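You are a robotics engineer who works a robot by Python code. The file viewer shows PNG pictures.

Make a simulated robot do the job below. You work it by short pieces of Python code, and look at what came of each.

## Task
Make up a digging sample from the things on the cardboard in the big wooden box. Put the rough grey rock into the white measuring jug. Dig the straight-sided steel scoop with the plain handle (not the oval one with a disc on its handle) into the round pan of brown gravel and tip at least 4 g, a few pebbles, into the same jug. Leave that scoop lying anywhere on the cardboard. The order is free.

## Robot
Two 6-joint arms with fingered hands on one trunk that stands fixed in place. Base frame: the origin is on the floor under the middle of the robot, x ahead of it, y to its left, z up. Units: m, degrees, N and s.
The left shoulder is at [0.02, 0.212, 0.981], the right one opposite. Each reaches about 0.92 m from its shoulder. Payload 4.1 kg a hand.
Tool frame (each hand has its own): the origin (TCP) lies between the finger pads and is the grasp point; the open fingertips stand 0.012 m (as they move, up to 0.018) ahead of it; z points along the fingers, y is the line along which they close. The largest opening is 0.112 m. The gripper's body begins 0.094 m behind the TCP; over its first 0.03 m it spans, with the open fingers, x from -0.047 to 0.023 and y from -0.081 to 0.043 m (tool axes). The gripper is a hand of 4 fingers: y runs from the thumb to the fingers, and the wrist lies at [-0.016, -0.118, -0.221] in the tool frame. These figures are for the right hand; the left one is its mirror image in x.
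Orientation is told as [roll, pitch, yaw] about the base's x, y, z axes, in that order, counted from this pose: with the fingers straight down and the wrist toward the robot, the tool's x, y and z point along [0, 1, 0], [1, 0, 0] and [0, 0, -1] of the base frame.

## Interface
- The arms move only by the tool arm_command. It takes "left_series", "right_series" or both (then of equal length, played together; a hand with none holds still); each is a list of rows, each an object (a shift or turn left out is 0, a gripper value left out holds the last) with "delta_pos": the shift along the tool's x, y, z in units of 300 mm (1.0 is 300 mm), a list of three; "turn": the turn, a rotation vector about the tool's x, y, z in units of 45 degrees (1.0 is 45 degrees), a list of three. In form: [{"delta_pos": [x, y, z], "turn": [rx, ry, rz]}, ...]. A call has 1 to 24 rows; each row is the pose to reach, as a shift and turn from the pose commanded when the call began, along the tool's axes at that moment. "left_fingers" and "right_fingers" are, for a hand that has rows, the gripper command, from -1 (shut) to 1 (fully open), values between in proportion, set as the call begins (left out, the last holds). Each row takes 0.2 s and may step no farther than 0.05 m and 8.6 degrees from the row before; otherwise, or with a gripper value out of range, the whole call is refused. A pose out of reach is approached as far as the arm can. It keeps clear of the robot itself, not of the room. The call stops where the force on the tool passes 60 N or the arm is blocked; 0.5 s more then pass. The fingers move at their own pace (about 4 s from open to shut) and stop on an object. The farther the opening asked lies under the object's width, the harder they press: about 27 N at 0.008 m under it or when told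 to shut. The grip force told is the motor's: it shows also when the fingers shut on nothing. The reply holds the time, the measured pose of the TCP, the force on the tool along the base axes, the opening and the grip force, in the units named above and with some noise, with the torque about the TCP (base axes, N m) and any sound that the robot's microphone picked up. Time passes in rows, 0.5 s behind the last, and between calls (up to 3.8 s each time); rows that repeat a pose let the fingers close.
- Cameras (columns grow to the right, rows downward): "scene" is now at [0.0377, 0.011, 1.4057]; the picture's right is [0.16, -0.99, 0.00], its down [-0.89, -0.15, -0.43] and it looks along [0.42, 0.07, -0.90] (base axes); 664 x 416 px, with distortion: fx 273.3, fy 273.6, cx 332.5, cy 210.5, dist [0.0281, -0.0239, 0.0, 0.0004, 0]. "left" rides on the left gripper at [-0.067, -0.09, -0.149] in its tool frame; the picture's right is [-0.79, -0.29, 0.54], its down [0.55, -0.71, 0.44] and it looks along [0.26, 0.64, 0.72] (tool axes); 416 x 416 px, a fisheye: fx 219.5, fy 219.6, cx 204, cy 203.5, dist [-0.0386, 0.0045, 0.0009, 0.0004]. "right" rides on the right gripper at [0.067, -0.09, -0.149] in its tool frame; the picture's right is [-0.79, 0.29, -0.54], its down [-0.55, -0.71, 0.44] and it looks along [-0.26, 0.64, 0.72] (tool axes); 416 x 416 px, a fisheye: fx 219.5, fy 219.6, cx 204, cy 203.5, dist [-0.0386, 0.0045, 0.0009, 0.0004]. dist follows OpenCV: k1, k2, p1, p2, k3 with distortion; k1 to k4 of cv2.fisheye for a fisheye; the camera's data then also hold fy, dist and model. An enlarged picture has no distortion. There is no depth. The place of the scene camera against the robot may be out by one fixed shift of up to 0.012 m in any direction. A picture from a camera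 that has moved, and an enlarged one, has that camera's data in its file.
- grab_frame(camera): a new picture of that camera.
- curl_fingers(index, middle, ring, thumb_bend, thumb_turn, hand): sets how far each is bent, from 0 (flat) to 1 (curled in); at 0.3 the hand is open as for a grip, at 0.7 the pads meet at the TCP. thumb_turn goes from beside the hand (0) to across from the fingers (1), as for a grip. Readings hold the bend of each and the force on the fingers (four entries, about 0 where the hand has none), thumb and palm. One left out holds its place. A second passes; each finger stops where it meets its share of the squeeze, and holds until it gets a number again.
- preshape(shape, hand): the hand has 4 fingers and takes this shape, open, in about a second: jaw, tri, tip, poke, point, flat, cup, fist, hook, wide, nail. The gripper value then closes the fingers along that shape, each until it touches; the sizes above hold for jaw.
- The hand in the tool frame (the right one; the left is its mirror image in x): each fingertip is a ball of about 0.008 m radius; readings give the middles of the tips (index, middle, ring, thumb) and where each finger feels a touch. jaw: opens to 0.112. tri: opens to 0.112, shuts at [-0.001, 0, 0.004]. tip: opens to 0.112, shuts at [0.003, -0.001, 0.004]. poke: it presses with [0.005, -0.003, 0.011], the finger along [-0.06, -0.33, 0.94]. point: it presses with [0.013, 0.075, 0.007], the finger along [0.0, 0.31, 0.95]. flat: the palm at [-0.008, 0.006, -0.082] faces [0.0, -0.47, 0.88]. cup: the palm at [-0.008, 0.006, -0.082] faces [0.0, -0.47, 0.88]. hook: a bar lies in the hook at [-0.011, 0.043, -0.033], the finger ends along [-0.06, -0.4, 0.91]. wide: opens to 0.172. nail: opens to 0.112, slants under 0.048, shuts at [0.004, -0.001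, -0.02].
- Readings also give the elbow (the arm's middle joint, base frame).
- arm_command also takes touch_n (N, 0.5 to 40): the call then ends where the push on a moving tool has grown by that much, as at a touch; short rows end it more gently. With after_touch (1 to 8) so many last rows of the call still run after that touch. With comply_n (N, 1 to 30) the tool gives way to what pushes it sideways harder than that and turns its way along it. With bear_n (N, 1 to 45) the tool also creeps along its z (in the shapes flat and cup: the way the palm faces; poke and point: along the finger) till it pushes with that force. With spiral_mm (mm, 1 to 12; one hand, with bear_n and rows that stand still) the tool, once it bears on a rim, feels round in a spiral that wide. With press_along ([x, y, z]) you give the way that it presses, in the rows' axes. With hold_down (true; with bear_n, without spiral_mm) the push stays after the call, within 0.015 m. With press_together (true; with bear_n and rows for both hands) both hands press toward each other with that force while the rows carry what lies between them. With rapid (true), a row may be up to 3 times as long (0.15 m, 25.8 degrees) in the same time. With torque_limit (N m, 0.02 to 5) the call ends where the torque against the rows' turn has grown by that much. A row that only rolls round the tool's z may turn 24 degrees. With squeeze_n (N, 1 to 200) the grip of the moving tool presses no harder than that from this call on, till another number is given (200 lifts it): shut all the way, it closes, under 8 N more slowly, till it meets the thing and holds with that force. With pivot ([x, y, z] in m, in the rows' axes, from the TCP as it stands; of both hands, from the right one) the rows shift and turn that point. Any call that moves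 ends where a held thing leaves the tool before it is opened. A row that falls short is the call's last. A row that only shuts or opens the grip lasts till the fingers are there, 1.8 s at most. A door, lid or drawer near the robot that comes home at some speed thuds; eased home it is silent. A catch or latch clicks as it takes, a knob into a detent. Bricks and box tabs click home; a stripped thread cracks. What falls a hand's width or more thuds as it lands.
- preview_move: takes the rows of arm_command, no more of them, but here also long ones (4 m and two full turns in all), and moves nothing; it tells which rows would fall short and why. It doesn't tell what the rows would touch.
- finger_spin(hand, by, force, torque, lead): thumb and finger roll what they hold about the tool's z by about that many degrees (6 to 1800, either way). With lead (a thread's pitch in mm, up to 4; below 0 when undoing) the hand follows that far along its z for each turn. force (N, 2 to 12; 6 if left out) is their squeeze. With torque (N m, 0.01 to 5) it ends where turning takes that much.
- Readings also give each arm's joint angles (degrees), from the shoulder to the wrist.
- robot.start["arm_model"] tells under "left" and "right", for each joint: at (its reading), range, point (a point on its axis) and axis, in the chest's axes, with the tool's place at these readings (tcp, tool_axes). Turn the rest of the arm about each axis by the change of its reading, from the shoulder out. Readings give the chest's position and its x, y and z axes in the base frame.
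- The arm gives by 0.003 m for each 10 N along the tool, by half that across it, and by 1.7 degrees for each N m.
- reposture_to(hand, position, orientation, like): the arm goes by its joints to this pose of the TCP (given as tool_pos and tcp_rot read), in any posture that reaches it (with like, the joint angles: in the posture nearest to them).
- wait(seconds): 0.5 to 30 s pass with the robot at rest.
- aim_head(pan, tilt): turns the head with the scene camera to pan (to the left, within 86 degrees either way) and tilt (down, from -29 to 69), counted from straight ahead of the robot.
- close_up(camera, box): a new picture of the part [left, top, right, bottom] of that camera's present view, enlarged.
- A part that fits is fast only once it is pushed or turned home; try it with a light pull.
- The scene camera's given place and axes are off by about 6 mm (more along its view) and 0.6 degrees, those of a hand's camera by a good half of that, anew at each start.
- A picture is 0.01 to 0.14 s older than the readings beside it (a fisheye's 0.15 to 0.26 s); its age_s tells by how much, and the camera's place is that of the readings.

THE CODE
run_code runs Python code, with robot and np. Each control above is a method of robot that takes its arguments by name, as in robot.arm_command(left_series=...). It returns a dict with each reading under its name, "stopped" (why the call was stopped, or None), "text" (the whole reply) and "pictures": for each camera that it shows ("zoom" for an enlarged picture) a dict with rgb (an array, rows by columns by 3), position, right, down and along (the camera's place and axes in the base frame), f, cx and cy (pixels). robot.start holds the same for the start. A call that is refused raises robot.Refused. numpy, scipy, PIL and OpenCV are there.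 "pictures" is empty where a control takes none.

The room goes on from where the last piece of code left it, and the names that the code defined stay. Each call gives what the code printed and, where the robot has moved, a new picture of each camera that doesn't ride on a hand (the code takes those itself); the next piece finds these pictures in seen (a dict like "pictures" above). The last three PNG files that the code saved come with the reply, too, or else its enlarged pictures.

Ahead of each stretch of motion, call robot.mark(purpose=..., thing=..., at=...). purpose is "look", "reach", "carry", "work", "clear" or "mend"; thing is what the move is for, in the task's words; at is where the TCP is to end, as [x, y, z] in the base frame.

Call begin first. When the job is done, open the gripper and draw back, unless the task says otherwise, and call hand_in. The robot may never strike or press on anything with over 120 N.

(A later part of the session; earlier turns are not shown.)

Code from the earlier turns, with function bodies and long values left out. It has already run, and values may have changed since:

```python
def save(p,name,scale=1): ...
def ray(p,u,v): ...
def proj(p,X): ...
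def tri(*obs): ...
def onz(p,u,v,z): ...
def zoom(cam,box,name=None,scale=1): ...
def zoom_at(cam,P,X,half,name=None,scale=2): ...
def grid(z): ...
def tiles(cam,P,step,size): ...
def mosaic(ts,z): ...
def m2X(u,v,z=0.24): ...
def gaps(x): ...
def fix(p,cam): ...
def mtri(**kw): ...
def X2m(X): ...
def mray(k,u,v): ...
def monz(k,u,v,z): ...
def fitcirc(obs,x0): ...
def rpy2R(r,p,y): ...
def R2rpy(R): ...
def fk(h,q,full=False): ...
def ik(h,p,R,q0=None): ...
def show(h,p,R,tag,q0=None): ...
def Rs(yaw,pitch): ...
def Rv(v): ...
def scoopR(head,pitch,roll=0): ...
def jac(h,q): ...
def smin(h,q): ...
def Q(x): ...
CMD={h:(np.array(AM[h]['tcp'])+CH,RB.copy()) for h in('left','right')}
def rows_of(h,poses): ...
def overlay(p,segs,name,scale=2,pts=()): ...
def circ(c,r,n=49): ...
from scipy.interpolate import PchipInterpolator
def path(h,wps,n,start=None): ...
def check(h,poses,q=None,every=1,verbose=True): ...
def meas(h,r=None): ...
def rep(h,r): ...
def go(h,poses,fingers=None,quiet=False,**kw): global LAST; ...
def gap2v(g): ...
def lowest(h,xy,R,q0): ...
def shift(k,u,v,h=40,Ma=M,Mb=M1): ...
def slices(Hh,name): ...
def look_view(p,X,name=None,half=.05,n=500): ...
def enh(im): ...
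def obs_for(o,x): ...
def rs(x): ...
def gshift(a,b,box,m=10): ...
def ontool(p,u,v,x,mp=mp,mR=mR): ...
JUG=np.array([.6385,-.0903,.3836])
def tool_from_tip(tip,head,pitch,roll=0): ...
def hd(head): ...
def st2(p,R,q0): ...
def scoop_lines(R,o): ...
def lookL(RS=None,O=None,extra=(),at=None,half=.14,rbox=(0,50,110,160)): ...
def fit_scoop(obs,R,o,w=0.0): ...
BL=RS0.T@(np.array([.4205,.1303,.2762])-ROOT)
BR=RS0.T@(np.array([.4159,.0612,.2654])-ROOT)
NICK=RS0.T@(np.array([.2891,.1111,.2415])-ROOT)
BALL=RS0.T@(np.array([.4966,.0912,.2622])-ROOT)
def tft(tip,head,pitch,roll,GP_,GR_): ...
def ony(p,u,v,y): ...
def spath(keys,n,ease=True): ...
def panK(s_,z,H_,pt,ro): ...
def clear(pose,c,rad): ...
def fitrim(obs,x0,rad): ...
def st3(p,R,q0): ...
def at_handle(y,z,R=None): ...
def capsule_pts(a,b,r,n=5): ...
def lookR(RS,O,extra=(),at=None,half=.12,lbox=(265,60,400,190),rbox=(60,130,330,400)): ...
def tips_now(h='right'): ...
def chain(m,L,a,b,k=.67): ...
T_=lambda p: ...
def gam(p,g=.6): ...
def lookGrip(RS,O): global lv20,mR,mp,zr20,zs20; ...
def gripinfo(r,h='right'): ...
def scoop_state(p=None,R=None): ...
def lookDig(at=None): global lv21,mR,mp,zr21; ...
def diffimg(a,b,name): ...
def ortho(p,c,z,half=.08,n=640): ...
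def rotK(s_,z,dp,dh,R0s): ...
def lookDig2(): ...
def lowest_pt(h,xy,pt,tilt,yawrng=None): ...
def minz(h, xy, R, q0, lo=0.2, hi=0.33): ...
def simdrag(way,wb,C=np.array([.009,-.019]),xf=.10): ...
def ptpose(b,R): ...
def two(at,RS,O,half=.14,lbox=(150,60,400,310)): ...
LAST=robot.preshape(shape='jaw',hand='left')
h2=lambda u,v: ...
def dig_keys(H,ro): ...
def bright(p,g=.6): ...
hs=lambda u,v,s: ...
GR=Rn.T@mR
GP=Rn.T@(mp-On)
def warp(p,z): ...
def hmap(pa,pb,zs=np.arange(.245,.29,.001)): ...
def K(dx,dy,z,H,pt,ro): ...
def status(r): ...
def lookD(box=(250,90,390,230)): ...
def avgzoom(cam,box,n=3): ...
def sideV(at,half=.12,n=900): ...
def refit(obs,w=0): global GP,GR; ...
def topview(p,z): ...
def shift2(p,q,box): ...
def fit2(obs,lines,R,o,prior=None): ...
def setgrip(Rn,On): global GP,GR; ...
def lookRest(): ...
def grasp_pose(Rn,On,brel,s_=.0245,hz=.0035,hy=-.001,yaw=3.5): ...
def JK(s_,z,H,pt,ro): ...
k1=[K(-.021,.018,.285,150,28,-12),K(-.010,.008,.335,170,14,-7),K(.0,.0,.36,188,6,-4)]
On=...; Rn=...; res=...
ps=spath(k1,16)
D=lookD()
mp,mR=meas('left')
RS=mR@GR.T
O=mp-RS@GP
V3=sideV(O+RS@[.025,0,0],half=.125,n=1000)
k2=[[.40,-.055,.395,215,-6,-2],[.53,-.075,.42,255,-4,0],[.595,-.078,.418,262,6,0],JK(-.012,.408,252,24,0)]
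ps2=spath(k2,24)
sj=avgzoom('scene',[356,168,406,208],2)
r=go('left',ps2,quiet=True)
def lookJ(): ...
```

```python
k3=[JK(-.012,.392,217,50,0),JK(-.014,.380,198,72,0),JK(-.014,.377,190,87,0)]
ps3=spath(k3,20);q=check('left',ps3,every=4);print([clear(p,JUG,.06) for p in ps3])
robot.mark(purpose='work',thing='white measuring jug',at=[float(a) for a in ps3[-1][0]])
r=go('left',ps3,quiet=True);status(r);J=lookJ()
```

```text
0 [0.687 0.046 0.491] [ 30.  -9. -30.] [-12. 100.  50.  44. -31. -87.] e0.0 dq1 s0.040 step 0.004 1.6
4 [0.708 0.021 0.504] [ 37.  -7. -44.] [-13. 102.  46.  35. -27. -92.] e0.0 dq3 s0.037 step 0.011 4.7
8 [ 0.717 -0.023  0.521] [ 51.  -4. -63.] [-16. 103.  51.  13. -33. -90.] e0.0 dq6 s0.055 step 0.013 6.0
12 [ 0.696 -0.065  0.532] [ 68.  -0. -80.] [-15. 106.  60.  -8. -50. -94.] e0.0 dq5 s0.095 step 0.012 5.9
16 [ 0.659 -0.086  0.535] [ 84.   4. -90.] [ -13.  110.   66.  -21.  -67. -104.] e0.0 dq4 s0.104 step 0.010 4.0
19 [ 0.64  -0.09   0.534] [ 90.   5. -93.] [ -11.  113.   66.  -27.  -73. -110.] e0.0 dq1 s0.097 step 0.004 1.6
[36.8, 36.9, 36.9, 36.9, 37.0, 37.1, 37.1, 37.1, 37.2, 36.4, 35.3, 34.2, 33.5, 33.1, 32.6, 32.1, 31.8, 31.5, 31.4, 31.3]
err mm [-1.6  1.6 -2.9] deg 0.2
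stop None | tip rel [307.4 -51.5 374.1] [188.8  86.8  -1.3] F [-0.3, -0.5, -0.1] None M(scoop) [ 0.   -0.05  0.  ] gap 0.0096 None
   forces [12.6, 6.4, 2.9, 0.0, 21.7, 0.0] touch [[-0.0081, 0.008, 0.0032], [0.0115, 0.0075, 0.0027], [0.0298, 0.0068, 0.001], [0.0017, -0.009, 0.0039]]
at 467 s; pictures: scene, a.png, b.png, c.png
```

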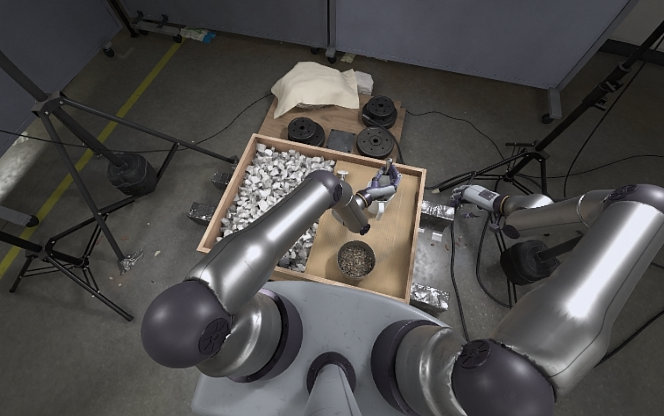

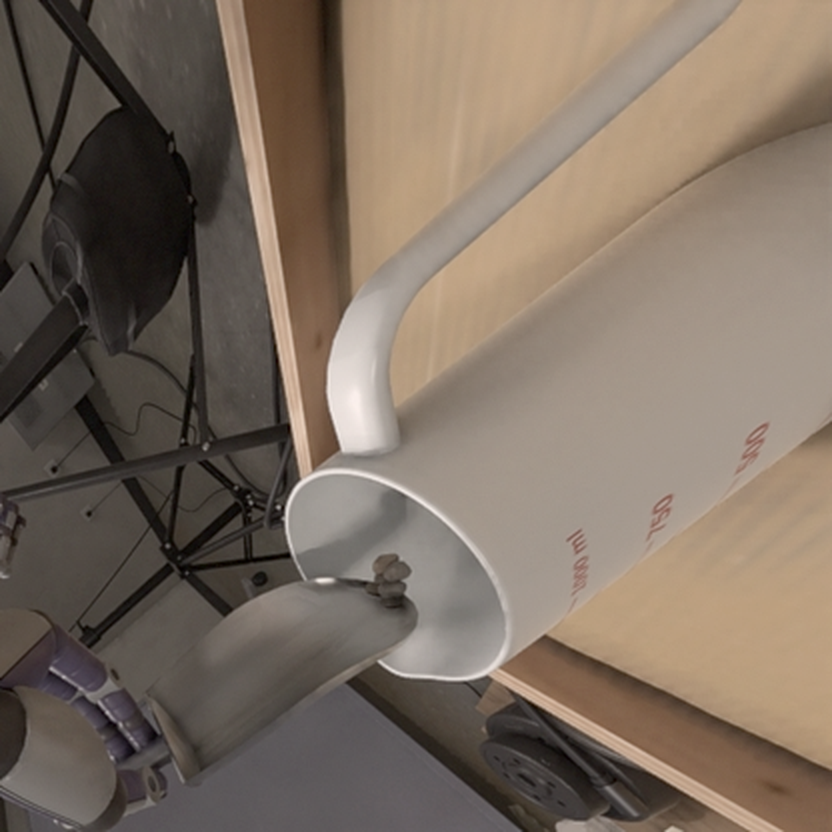

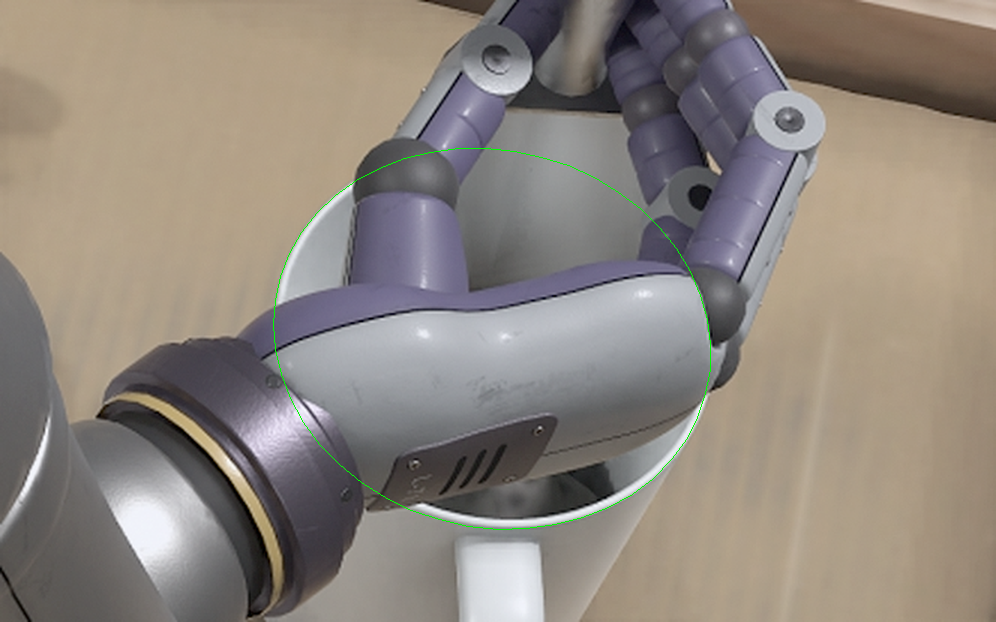

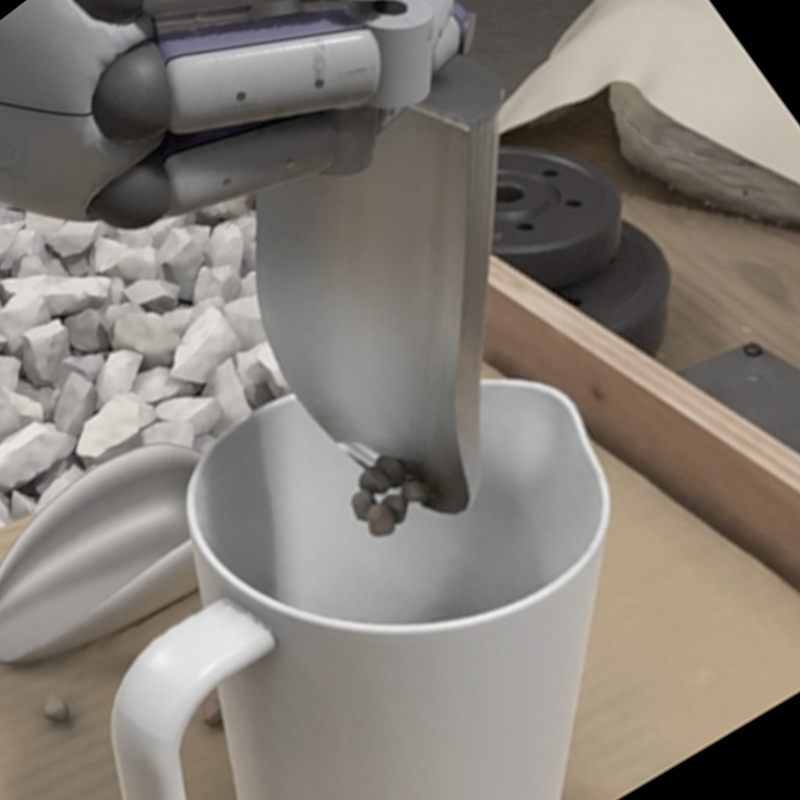

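```python
J=lookJ()
q0=np.array(LAST['left_joint angles'],float)
for s_,z,H,pt in((-.014,.377,180,95),(0,.377,175,98),(.01,.375,170,102),(.01,.375,160,105),(.03,.368,180,90),(.035,.366,175,95),(-.014,.36,185,87)):
    po=tool_from_tip(JK(s_,z,H,pt,0)[:3],H,pt,0);print(s_,z,H,pt,st2(*po,q0),clear(po,JUG,.0585),np.round(po[0]+po[1]@np.array([-.067,-.09,-.149]),3))
```

```text
-0.014 0.377 180 95   115 63 -45 -76 -113 0.08 29.5 [0.505 0.036 0.454]
0 0.377 175 98   115 65 -55 -78 -115 0.08 23.8 [0.498 0.048 0.446]
0.01 0.375 170 102   117 62 -66 -79 -116 0.07 15.9 [0.497 0.063 0.433]
0.01 0.375 160 105                         x7 14.4 [0.523 0.086 0.425]
0.03 0.368 180 90   112 74 -42 -79 -114 0.10 6.7 [0.468 0.036 0.458]
0.035 0.366 175 95   114 73 -53 -80 -118 0.09 1.4 [0.467 0.051 0.443]
-0.014 0.36 185 87   115 61 -36 -70 -106 0.08 24.6 [0.506 0.025 0.457]
at 472 s; pictures: a.png, b.png, c.png
```

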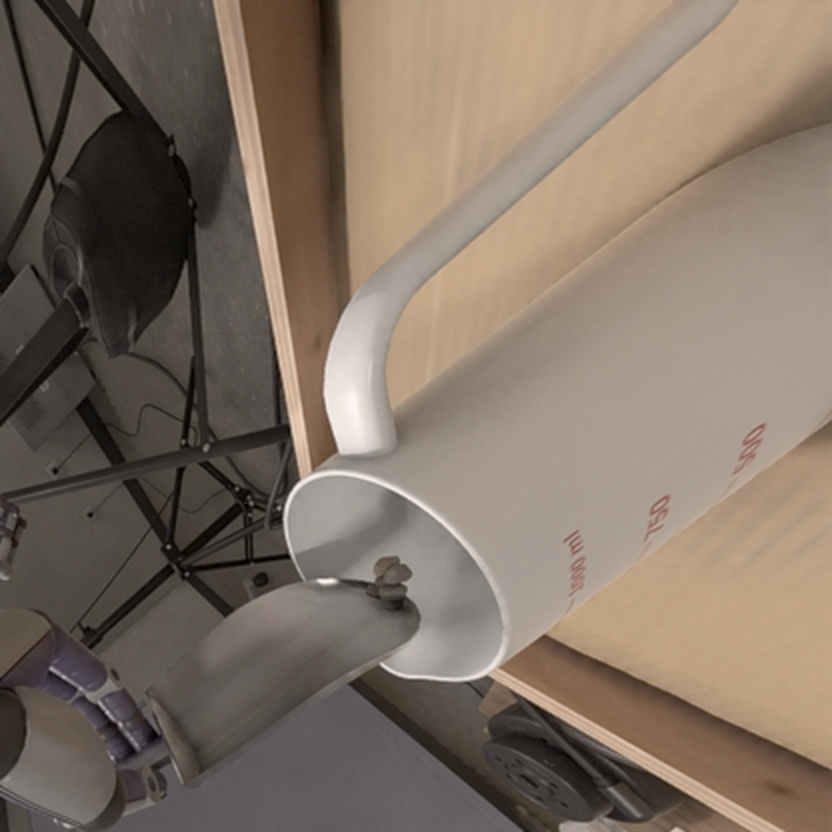

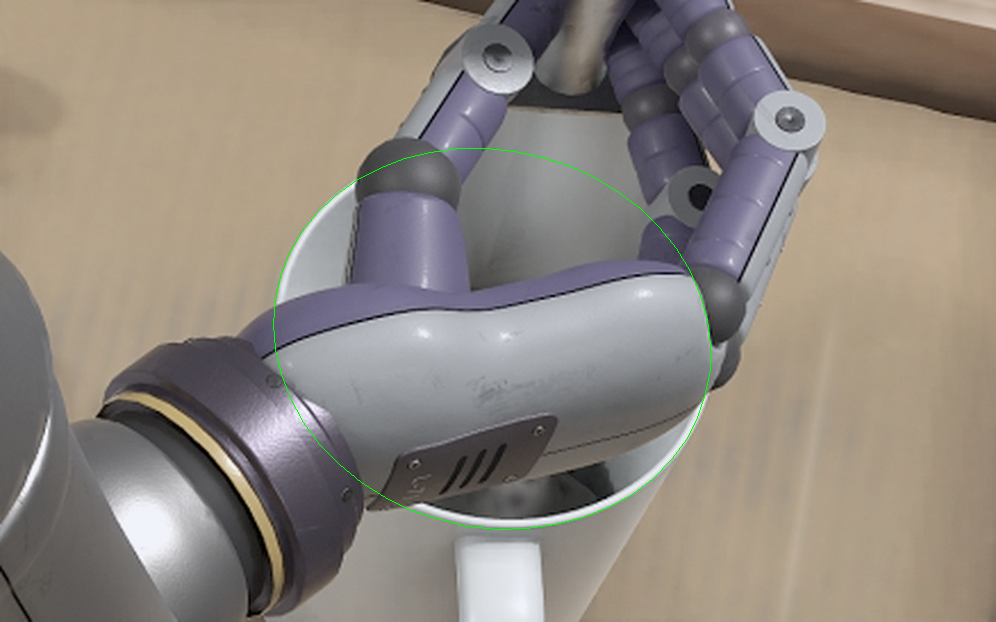

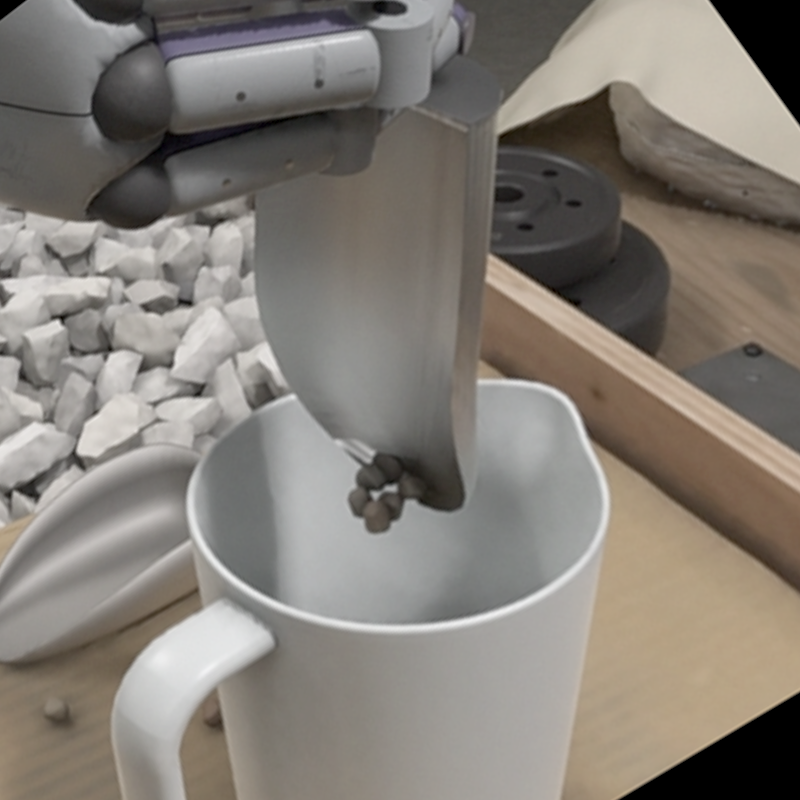

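```python
ps=spath([JK(.002,.376,176,99,0)],5)
pe,Re=ps[-1];sh=np.array([0,0,.016])+hd(176)*.006
ps+= [(pe+sh,Re),(pe,Re),(pe+sh,Re),(pe,Re),(pe,Re)]
check('left',ps,every=2);print([clear(p,JUG,.0585) for p in ps])
r=go('left',ps,quiet=True,rapid=True);status(r);J=lookJ()
```

```text
0 [ 0.634 -0.091  0.533] [ 92.   6. -94.] [  -9.  113.   66.  -30.  -75. -111.] e0.0 dq3 s0.096 step 0.006 2.4
2 [ 0.61 -0.09  0.53] [  98.    7. -101.] [  -4.  115.   67.  -43.  -79. -115.] e0.0 dq7 s0.086 step 0.013 5.0
4 [ 0.592 -0.087  0.527] [ 102.    8. -105.] [   1.  117.   65.  -54.  -80. -117.] e0.0 dq4 s0.077 step 0.006 2.4
6 [ 0.592 -0.087  0.527] [ 102.    8. -105.] [   1.  117.   65.  -54.  -80. -117.] e0.0 dq7 s0.077 step 0.017 0.0
8 [ 0.592 -0.087  0.527] [ 102.    8. -105.] [   1.  117.   65.  -54.  -80. -117.] e0.0 dq7 s0.077 step 0.017 0.0
9 [ 0.592 -0.087  0.527] [ 102.    8. -105.] [   1.  117.   65.  -54.  -80. -117.] e0.0 dq0 s0.077 step 0.000 0.0
[29.5, 28.4, 25.7, 23.2, 21.8, 30.7, 21.8, 30.7, 21.8, 21.8]
err mm [-1.   0.4 -2.8] deg 0.2
stop None | tip rel [292.3 -55.  373. ] [ 356.2   81.2 -179.7] F [-0.5, 0.3, -1.3] None M(scoop) [-0.02 -0.02  0.02] gap 0.0094 None
   forces [13.0, 6.0, 2.8, 0.0, 22.1, 0.0] touch [[-0.0082, 0.0078, 0.0024], [0.0113, 0.0067, 0.0042], [0.0294, 0.008, 0.0018], [0.0018, -0.0092, 0.0042]]
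at 479 s; pictures: scene, a.png, b.png, c.png
```

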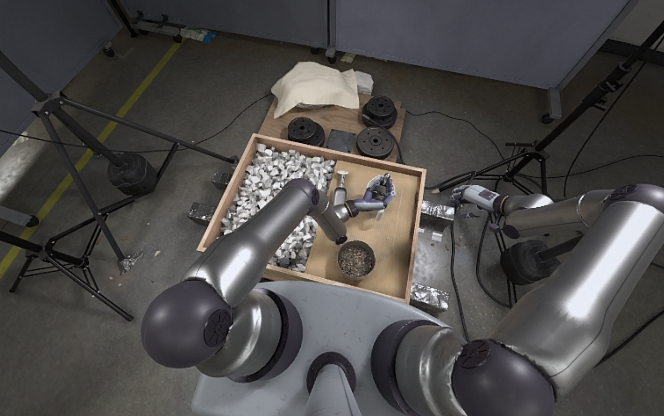

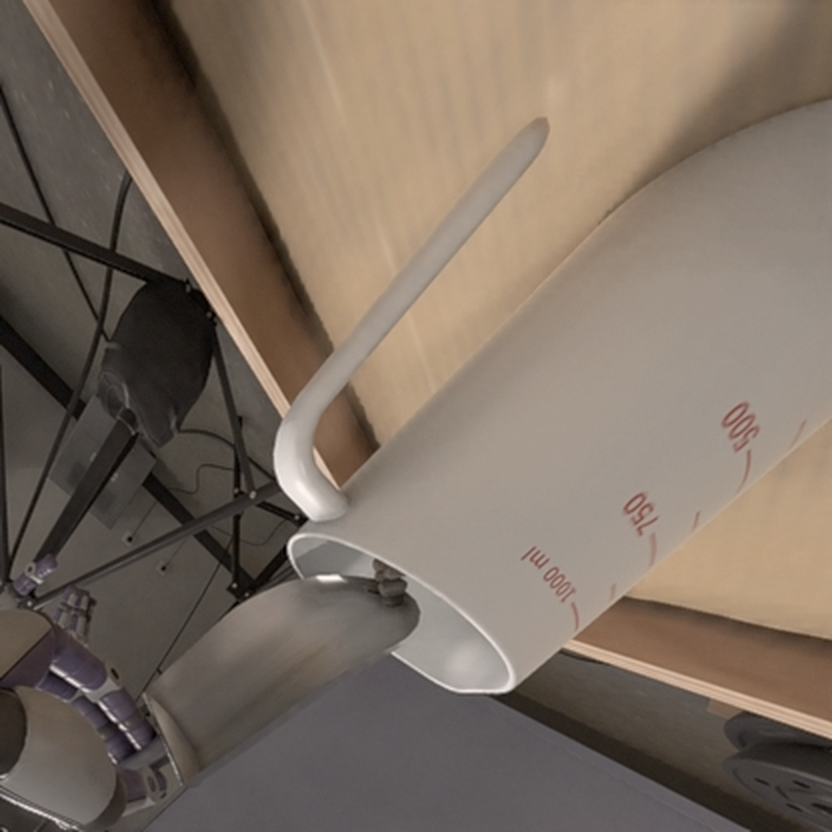

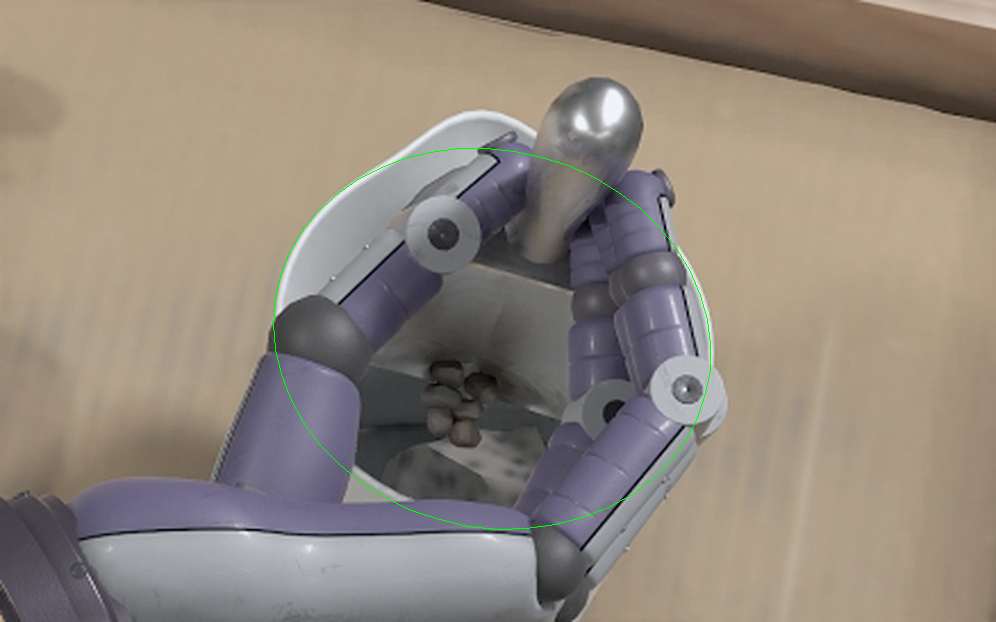

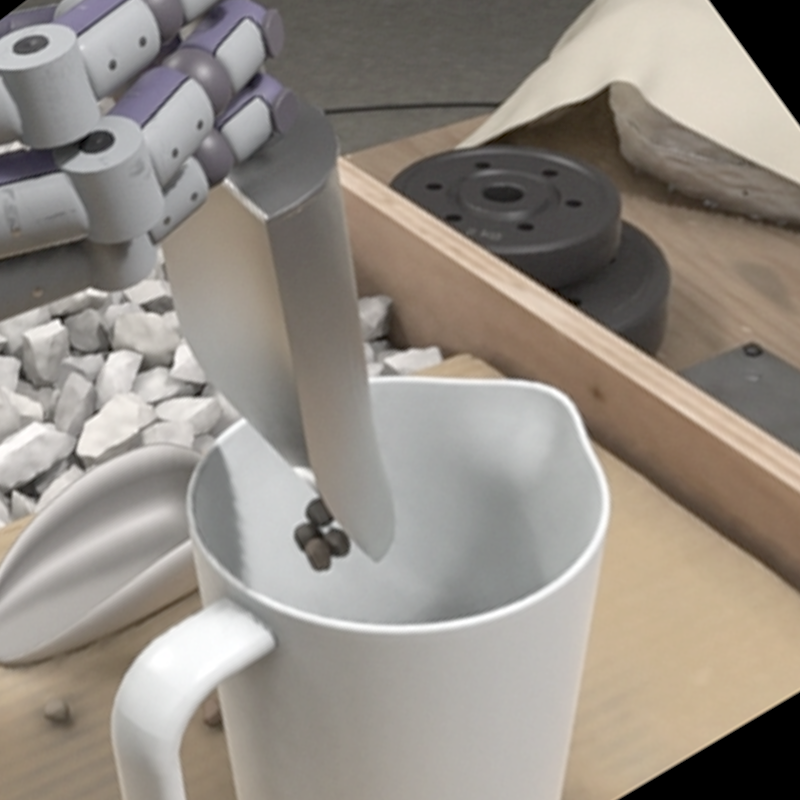

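```python
mp,mR=meas('left');RS=mR@GR.T;O=mp-RS@GP
CL=[]
for n_,us,ur in(('n2',(465,432),(318,554)),('n1',(440,423),(307,536)),('n3',(467,411),(338,542)),('g2',(440,397),(320,513))):
    X,e=tri((J[1],*hs(*us,1.5)),(J[2],*ur));CL.append((X-O)@RS);print(n_,X,e,np.round(CL[-1]*1000,1))
CL=np.array(CL)
overlay(gam(J[2],.7),[circ(JUG,.0596)]+scoop_lines(RS,O),'c.png',1)
q0=np.array(LAST['left_joint angles'],float)
for s_,z,H,pt in((.03,.37,182,84),(.035,.37,182,84),(.04,.37,182,84),(.04,.37,182,78),(.045,.37,182,78)):
    po=tool_from_tip(JK(s_,z,H,pt,0)[:3],H,pt,0);R_=po[1]@GR.T;X=(CL-GP)@R_.T+po[0]
    print(s_,z,H,pt,st2(*po,q0),clear(po,JUG,.057),np.round((.056-.0045-np.hypot(*(X[:,:2]-JUG[:2]).T))*1000,1),np.round(X[:,2],3))
```

```text
n2 [ 0.6125 -0.0873  0.3714] [1.2, 1.2] [129.1  -0.8   9.1]
n1 [ 0.6136 -0.0802  0.3727] [0.9, 0.9] [127.9  -8.    8.3]
n3 [ 0.6193 -0.0871  0.3719] [0.8, 0.8] [129.6  -1.4   2.3]
g2 [ 0.6191 -0.0789  0.3774] [0.8, 0.8] [124.1  -9.7   2.2]
0.03 0.37 182 84   109 75 -37 -74 -109 0.10 7.7 [-0.7 -0.5  5.9  5.6] [0.374 0.375 0.373 0.378]
0.035 0.37 182 84   109 77 -36 -75 -110 0.10 4.6 [-5.7 -5.4  0.9  0.7] [0.374 0.375 0.373 0.378]
0.04 0.37 182 84   109 78 -36 -76 -110 0.11 4.2 [-10.7 -10.4  -4.1  -4.3] [0.374 0.375 0.373 0.378]
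0.04 0.37 182 78   106 77 -35 -70 -104 0.11 4.8 [-10.2  -9.7  -3.7  -3.3] [0.377 0.378 0.375 0.38 ]
0.045 0.37 182 78   106 78 -35 -71 -105 0.11 3.1 [-15.2 -14.7  -8.7  -8.2] [0.377 0.378 0.375 0.38 ]
at 479 s; pictures: c.png
```

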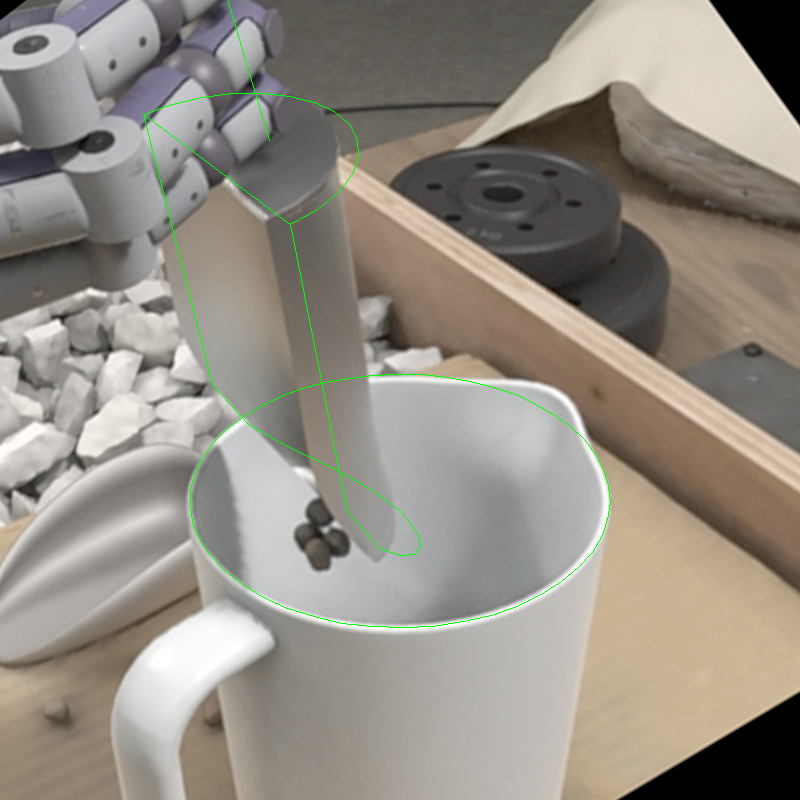

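```python
def kpath(k0,keys,n):
    V=np.array([k0]+keys,float);s=np.linspace(0,1,len(V));t=np.arange(1,n+1)/n;t=.25*t+.75*t*t*(3-2*t)
    return [tool_from_tip(w[:3],*w[3:]) for w in PchipInterpolator(s,V)(t)]
ps=kpath(JK(.002,.376,176,99,0),[JK(.032,.372,180,85,0)],9);check('left',ps,every=4)
r=go('left',ps,quiet=True,touch_n=2);status(r);J=lookJ()
```

```text
0 [ 0.593 -0.088  0.527] [ 101.    8. -105.] [   1.  116.   66.  -53.  -80. -117.] e0.0 dq1 s0.079 step 0.001 0.8
4 [ 0.596 -0.09   0.529] [  94.    6. -104.] [  -3.  112.   73.  -46.  -78. -114.] e0.0 dq2 s0.094 step 0.001 2.2
8 [ 0.6   -0.091  0.529] [  88.    5. -103.] [  -5.  109.   77.  -41.  -75. -110.] e0.0 dq1 s0.101 step 0.000 0.8
err mm [-2.4 -0.6 -3.7] deg 0.4
stop None | tip rel [261.5 -56.  368.3] [179.7  85.1  -0.7] F [0.2, 0.4, -0.5] None M(scoop) [ 0.03 -0.04 -0.02] gap 0.0095 None
   forces [12.4, 6.8, 2.5, 0.0, 21.8, 0.0] touch [[-0.0078, 0.0078, 0.0026], [0.011, 0.0064, 0.0031], [0.0297, 0.0077, 0.0009], [0.0012, -0.0098, 0.0043]]
at 486 s; pictures: scene, a.png, b.png, c.png
```

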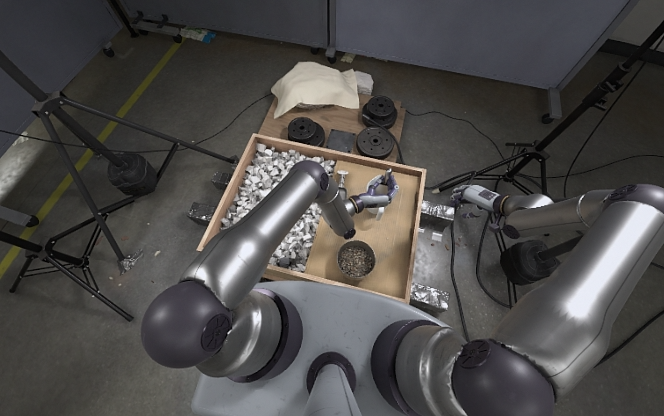

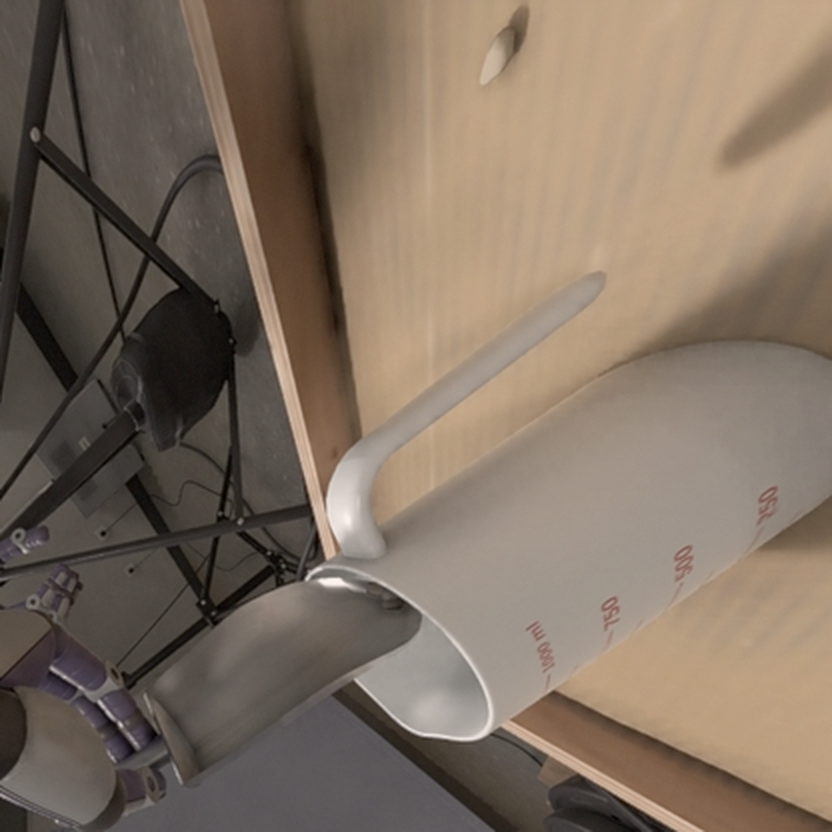

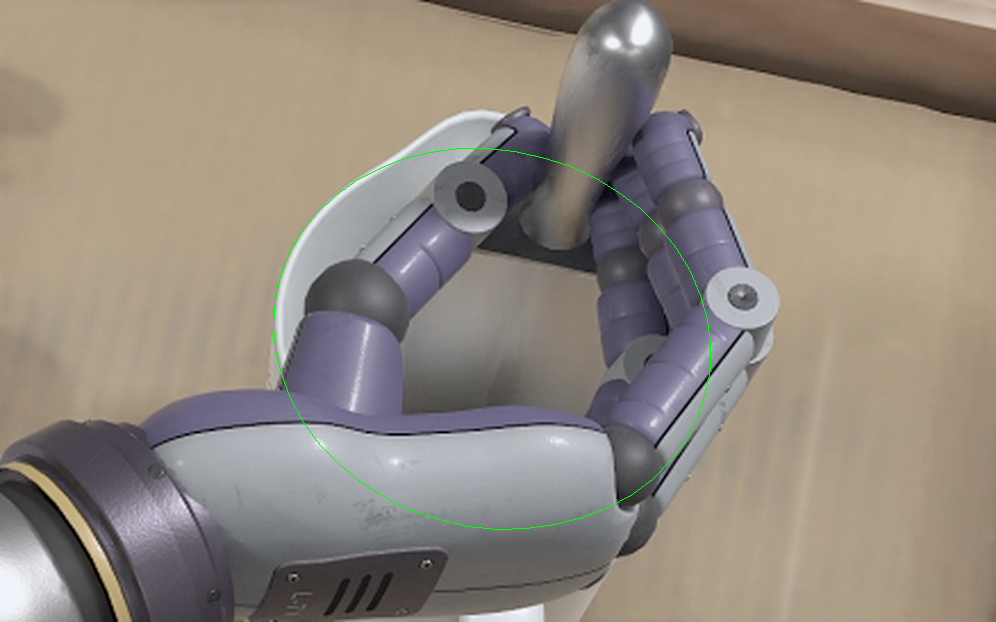

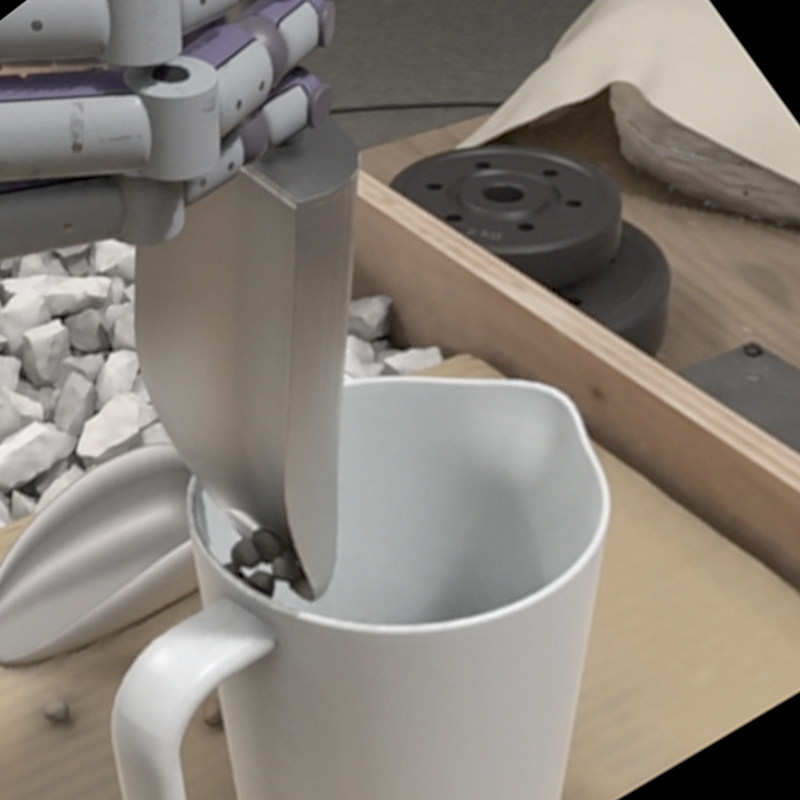

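```python
mp,mR=meas('left');RS=mR@GR.T;O=mp-RS@GP;X=CL@RS.T+O;print(X,np.hypot(*(X[:,:2]-JUG[:2]).T))
def rzoom(at,px=18,half=.035,n=700):
    R_=fix(robot.grab_frame(camera='right')['pictures']['right'],'right');u,v=proj(R_,at)[0]
    return look_view(fix(zoom('right',[u-px,v-px,u+px,v+px]),'right'),at,half=half,n=n)
V=rzoom(X.mean(0),25);overlay(gam(V,.7),[],'c.png',1,pts=X)
a=fix(zoom('left',[305,125,355,175]),'left');overlay(gam(a,.7),[],'a.png',2,pts=X)
```

```text
[[ 0.5819 -0.09    0.3722]
 [ 0.5827 -0.0828  0.3733]
 [ 0.5886 -0.0893  0.3711]
 [ 0.5891 -0.0811  0.3765]] [0.0566 0.0563 0.0499 0.0502]
at 490 s; pictures: c.png, a.png
```

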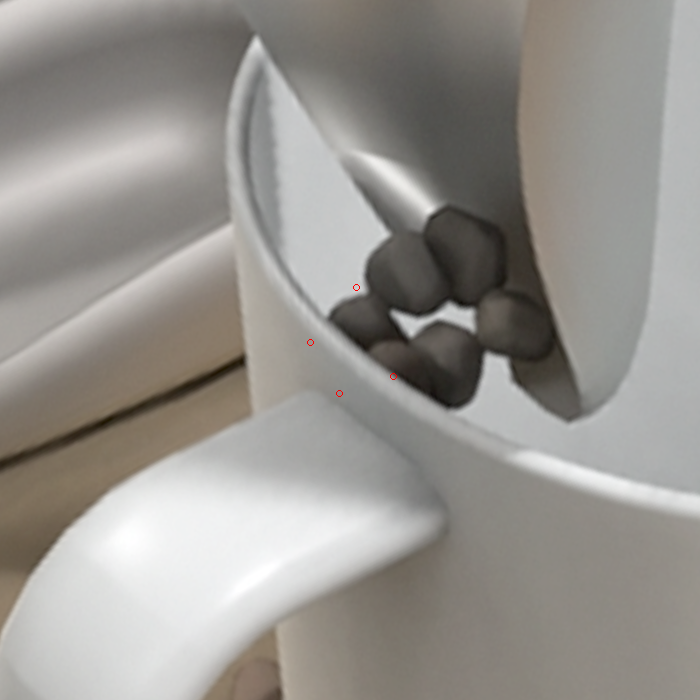

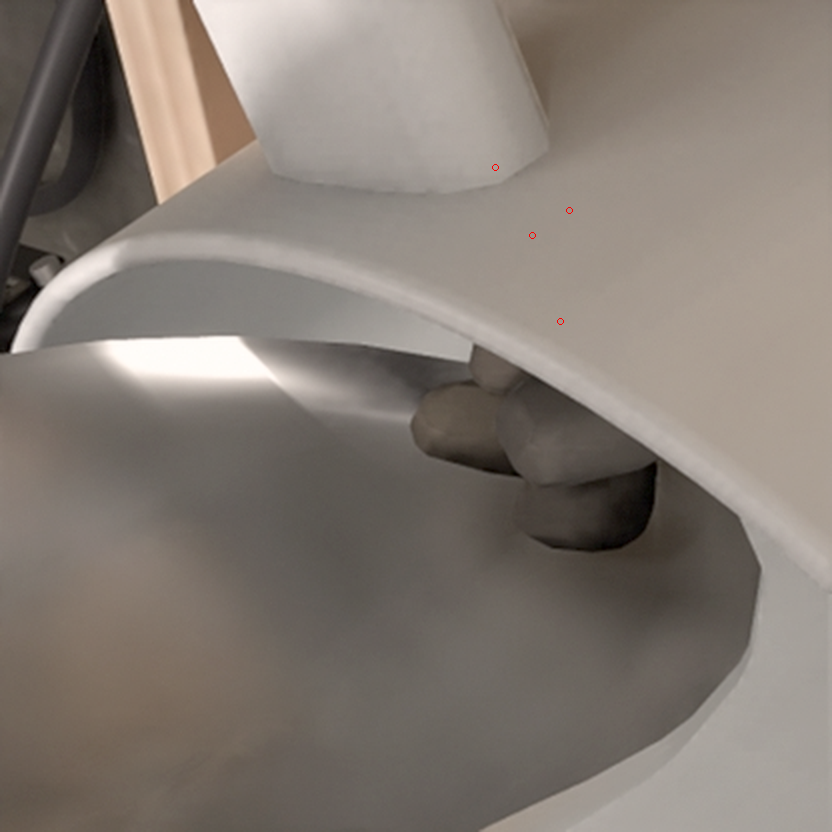

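```python
Pn={}
for n_,ul,ur in(('B',(587,505),(466,255)),('g2',(580,428),(408,272)),('A',(468,425),(514,325)),('n3',(515,352),(443,365))):
    X_,e=tri((a,*h2(*ul)),(V,*ur));Pn[n_]=X_;print(n_,X_,e,np.round((X_-O)@RS*1000,1),round(np.hypot(*(X_[:2]-JUG[:2]))*1000,1))
d=(Pn['g2']-X[3]+Pn['n3']-X[2])/2;print(d,np.hypot(*((X+d)[:,:2]-JUG[:2]).T))
overlay(gam(V,.7),[circ(JUG,.0596),circ(JUG,.057)]+scoop_lines(RS,O),'c.png',1,pts=X+d)
overlay(gam(a,.7),[circ(JUG,.0596),circ(JUG,.057)]+scoop_lines(RS,O),'a.png',2,pts=X+d);print(clear((mp,mR),JUG,.057))
```

```text
B [ 0.6036 -0.0805  0.3766] [2.0, 2.0] [122.8 -10.2 -12.2] 36.3
g2 [ 0.5966 -0.0802  0.3765] [1.5, 1.5] [123.5 -10.5  -5.3] 43.1
A [ 0.6019 -0.092   0.3757] [1.5, 1.5] [123.8   1.3 -10.5] 36.7
n3 [ 0.5954 -0.0897  0.3725] [2.3, 2.3] [127.6  -1.   -4.4] 43.1
[0.0072 0.0002 0.0007] [0.0494 0.0492 0.0428 0.0433]
3.4
at 490 s; pictures: c.png, a.png
```

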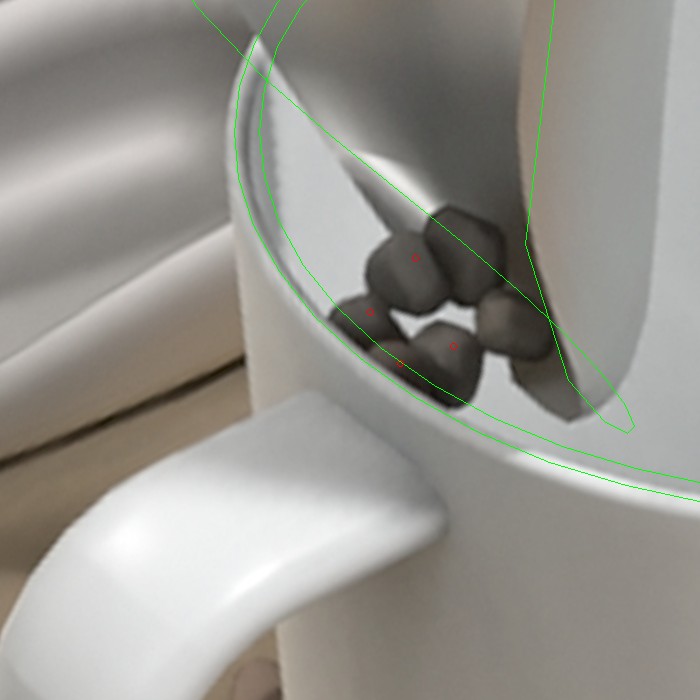

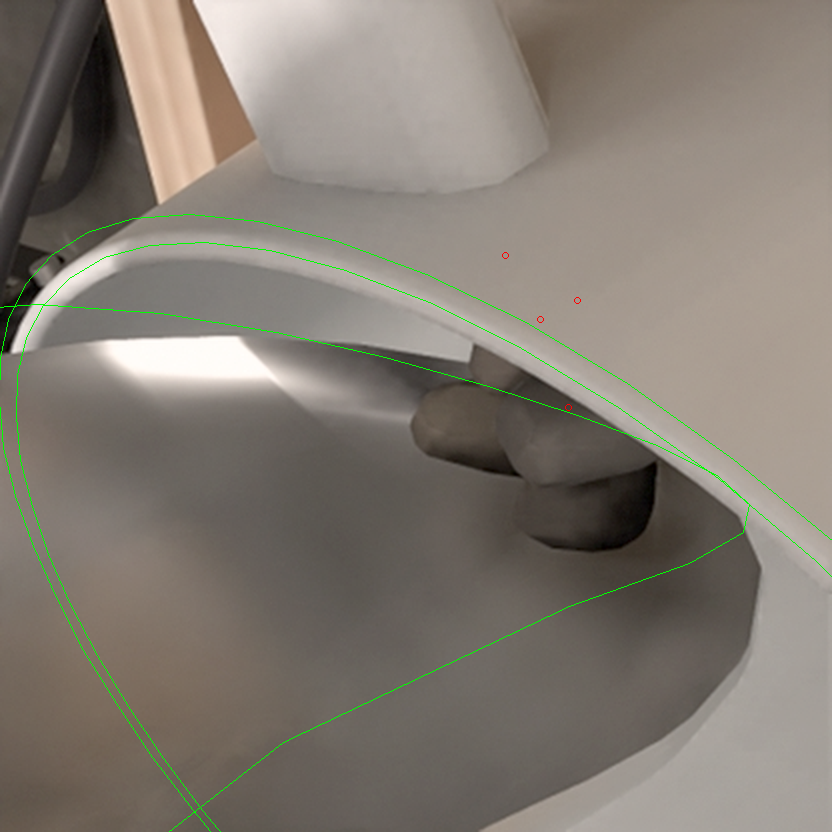

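```python
p0,R0=CMD['left'];ps=[(p0+hd(180)*.0055*t,R0) for t in(.35,.7,1)]
r=go('left',ps,quiet=True,touch_n=2);status(r);J=lookJ()
V=rzoom(X.mean(0),25);overlay(gam(V,.7),[],'b.png',1)
```

```text
err mm [-0.9 -0.4 -2.8] deg 0.4
stop None | tip rel [257.8 -55.8 369.2] [179.9  85.2  -0.5] F [0.6, 0.0, -1.9] None M(scoop) [-0.01  0.01 -0.03] gap 0.0093 None
   forces [11.6, 7.8, 1.7, 0.0, 21.1, 0.0] touch [[-0.0076, 0.0079, 0.003], [0.0112, 0.007, 0.0033], [0.0299, 0.0086, 0.0004], [0.0015, -0.0091, 0.0036]]
at 497 s; pictures: scene, a.png, c.png, b.png
```

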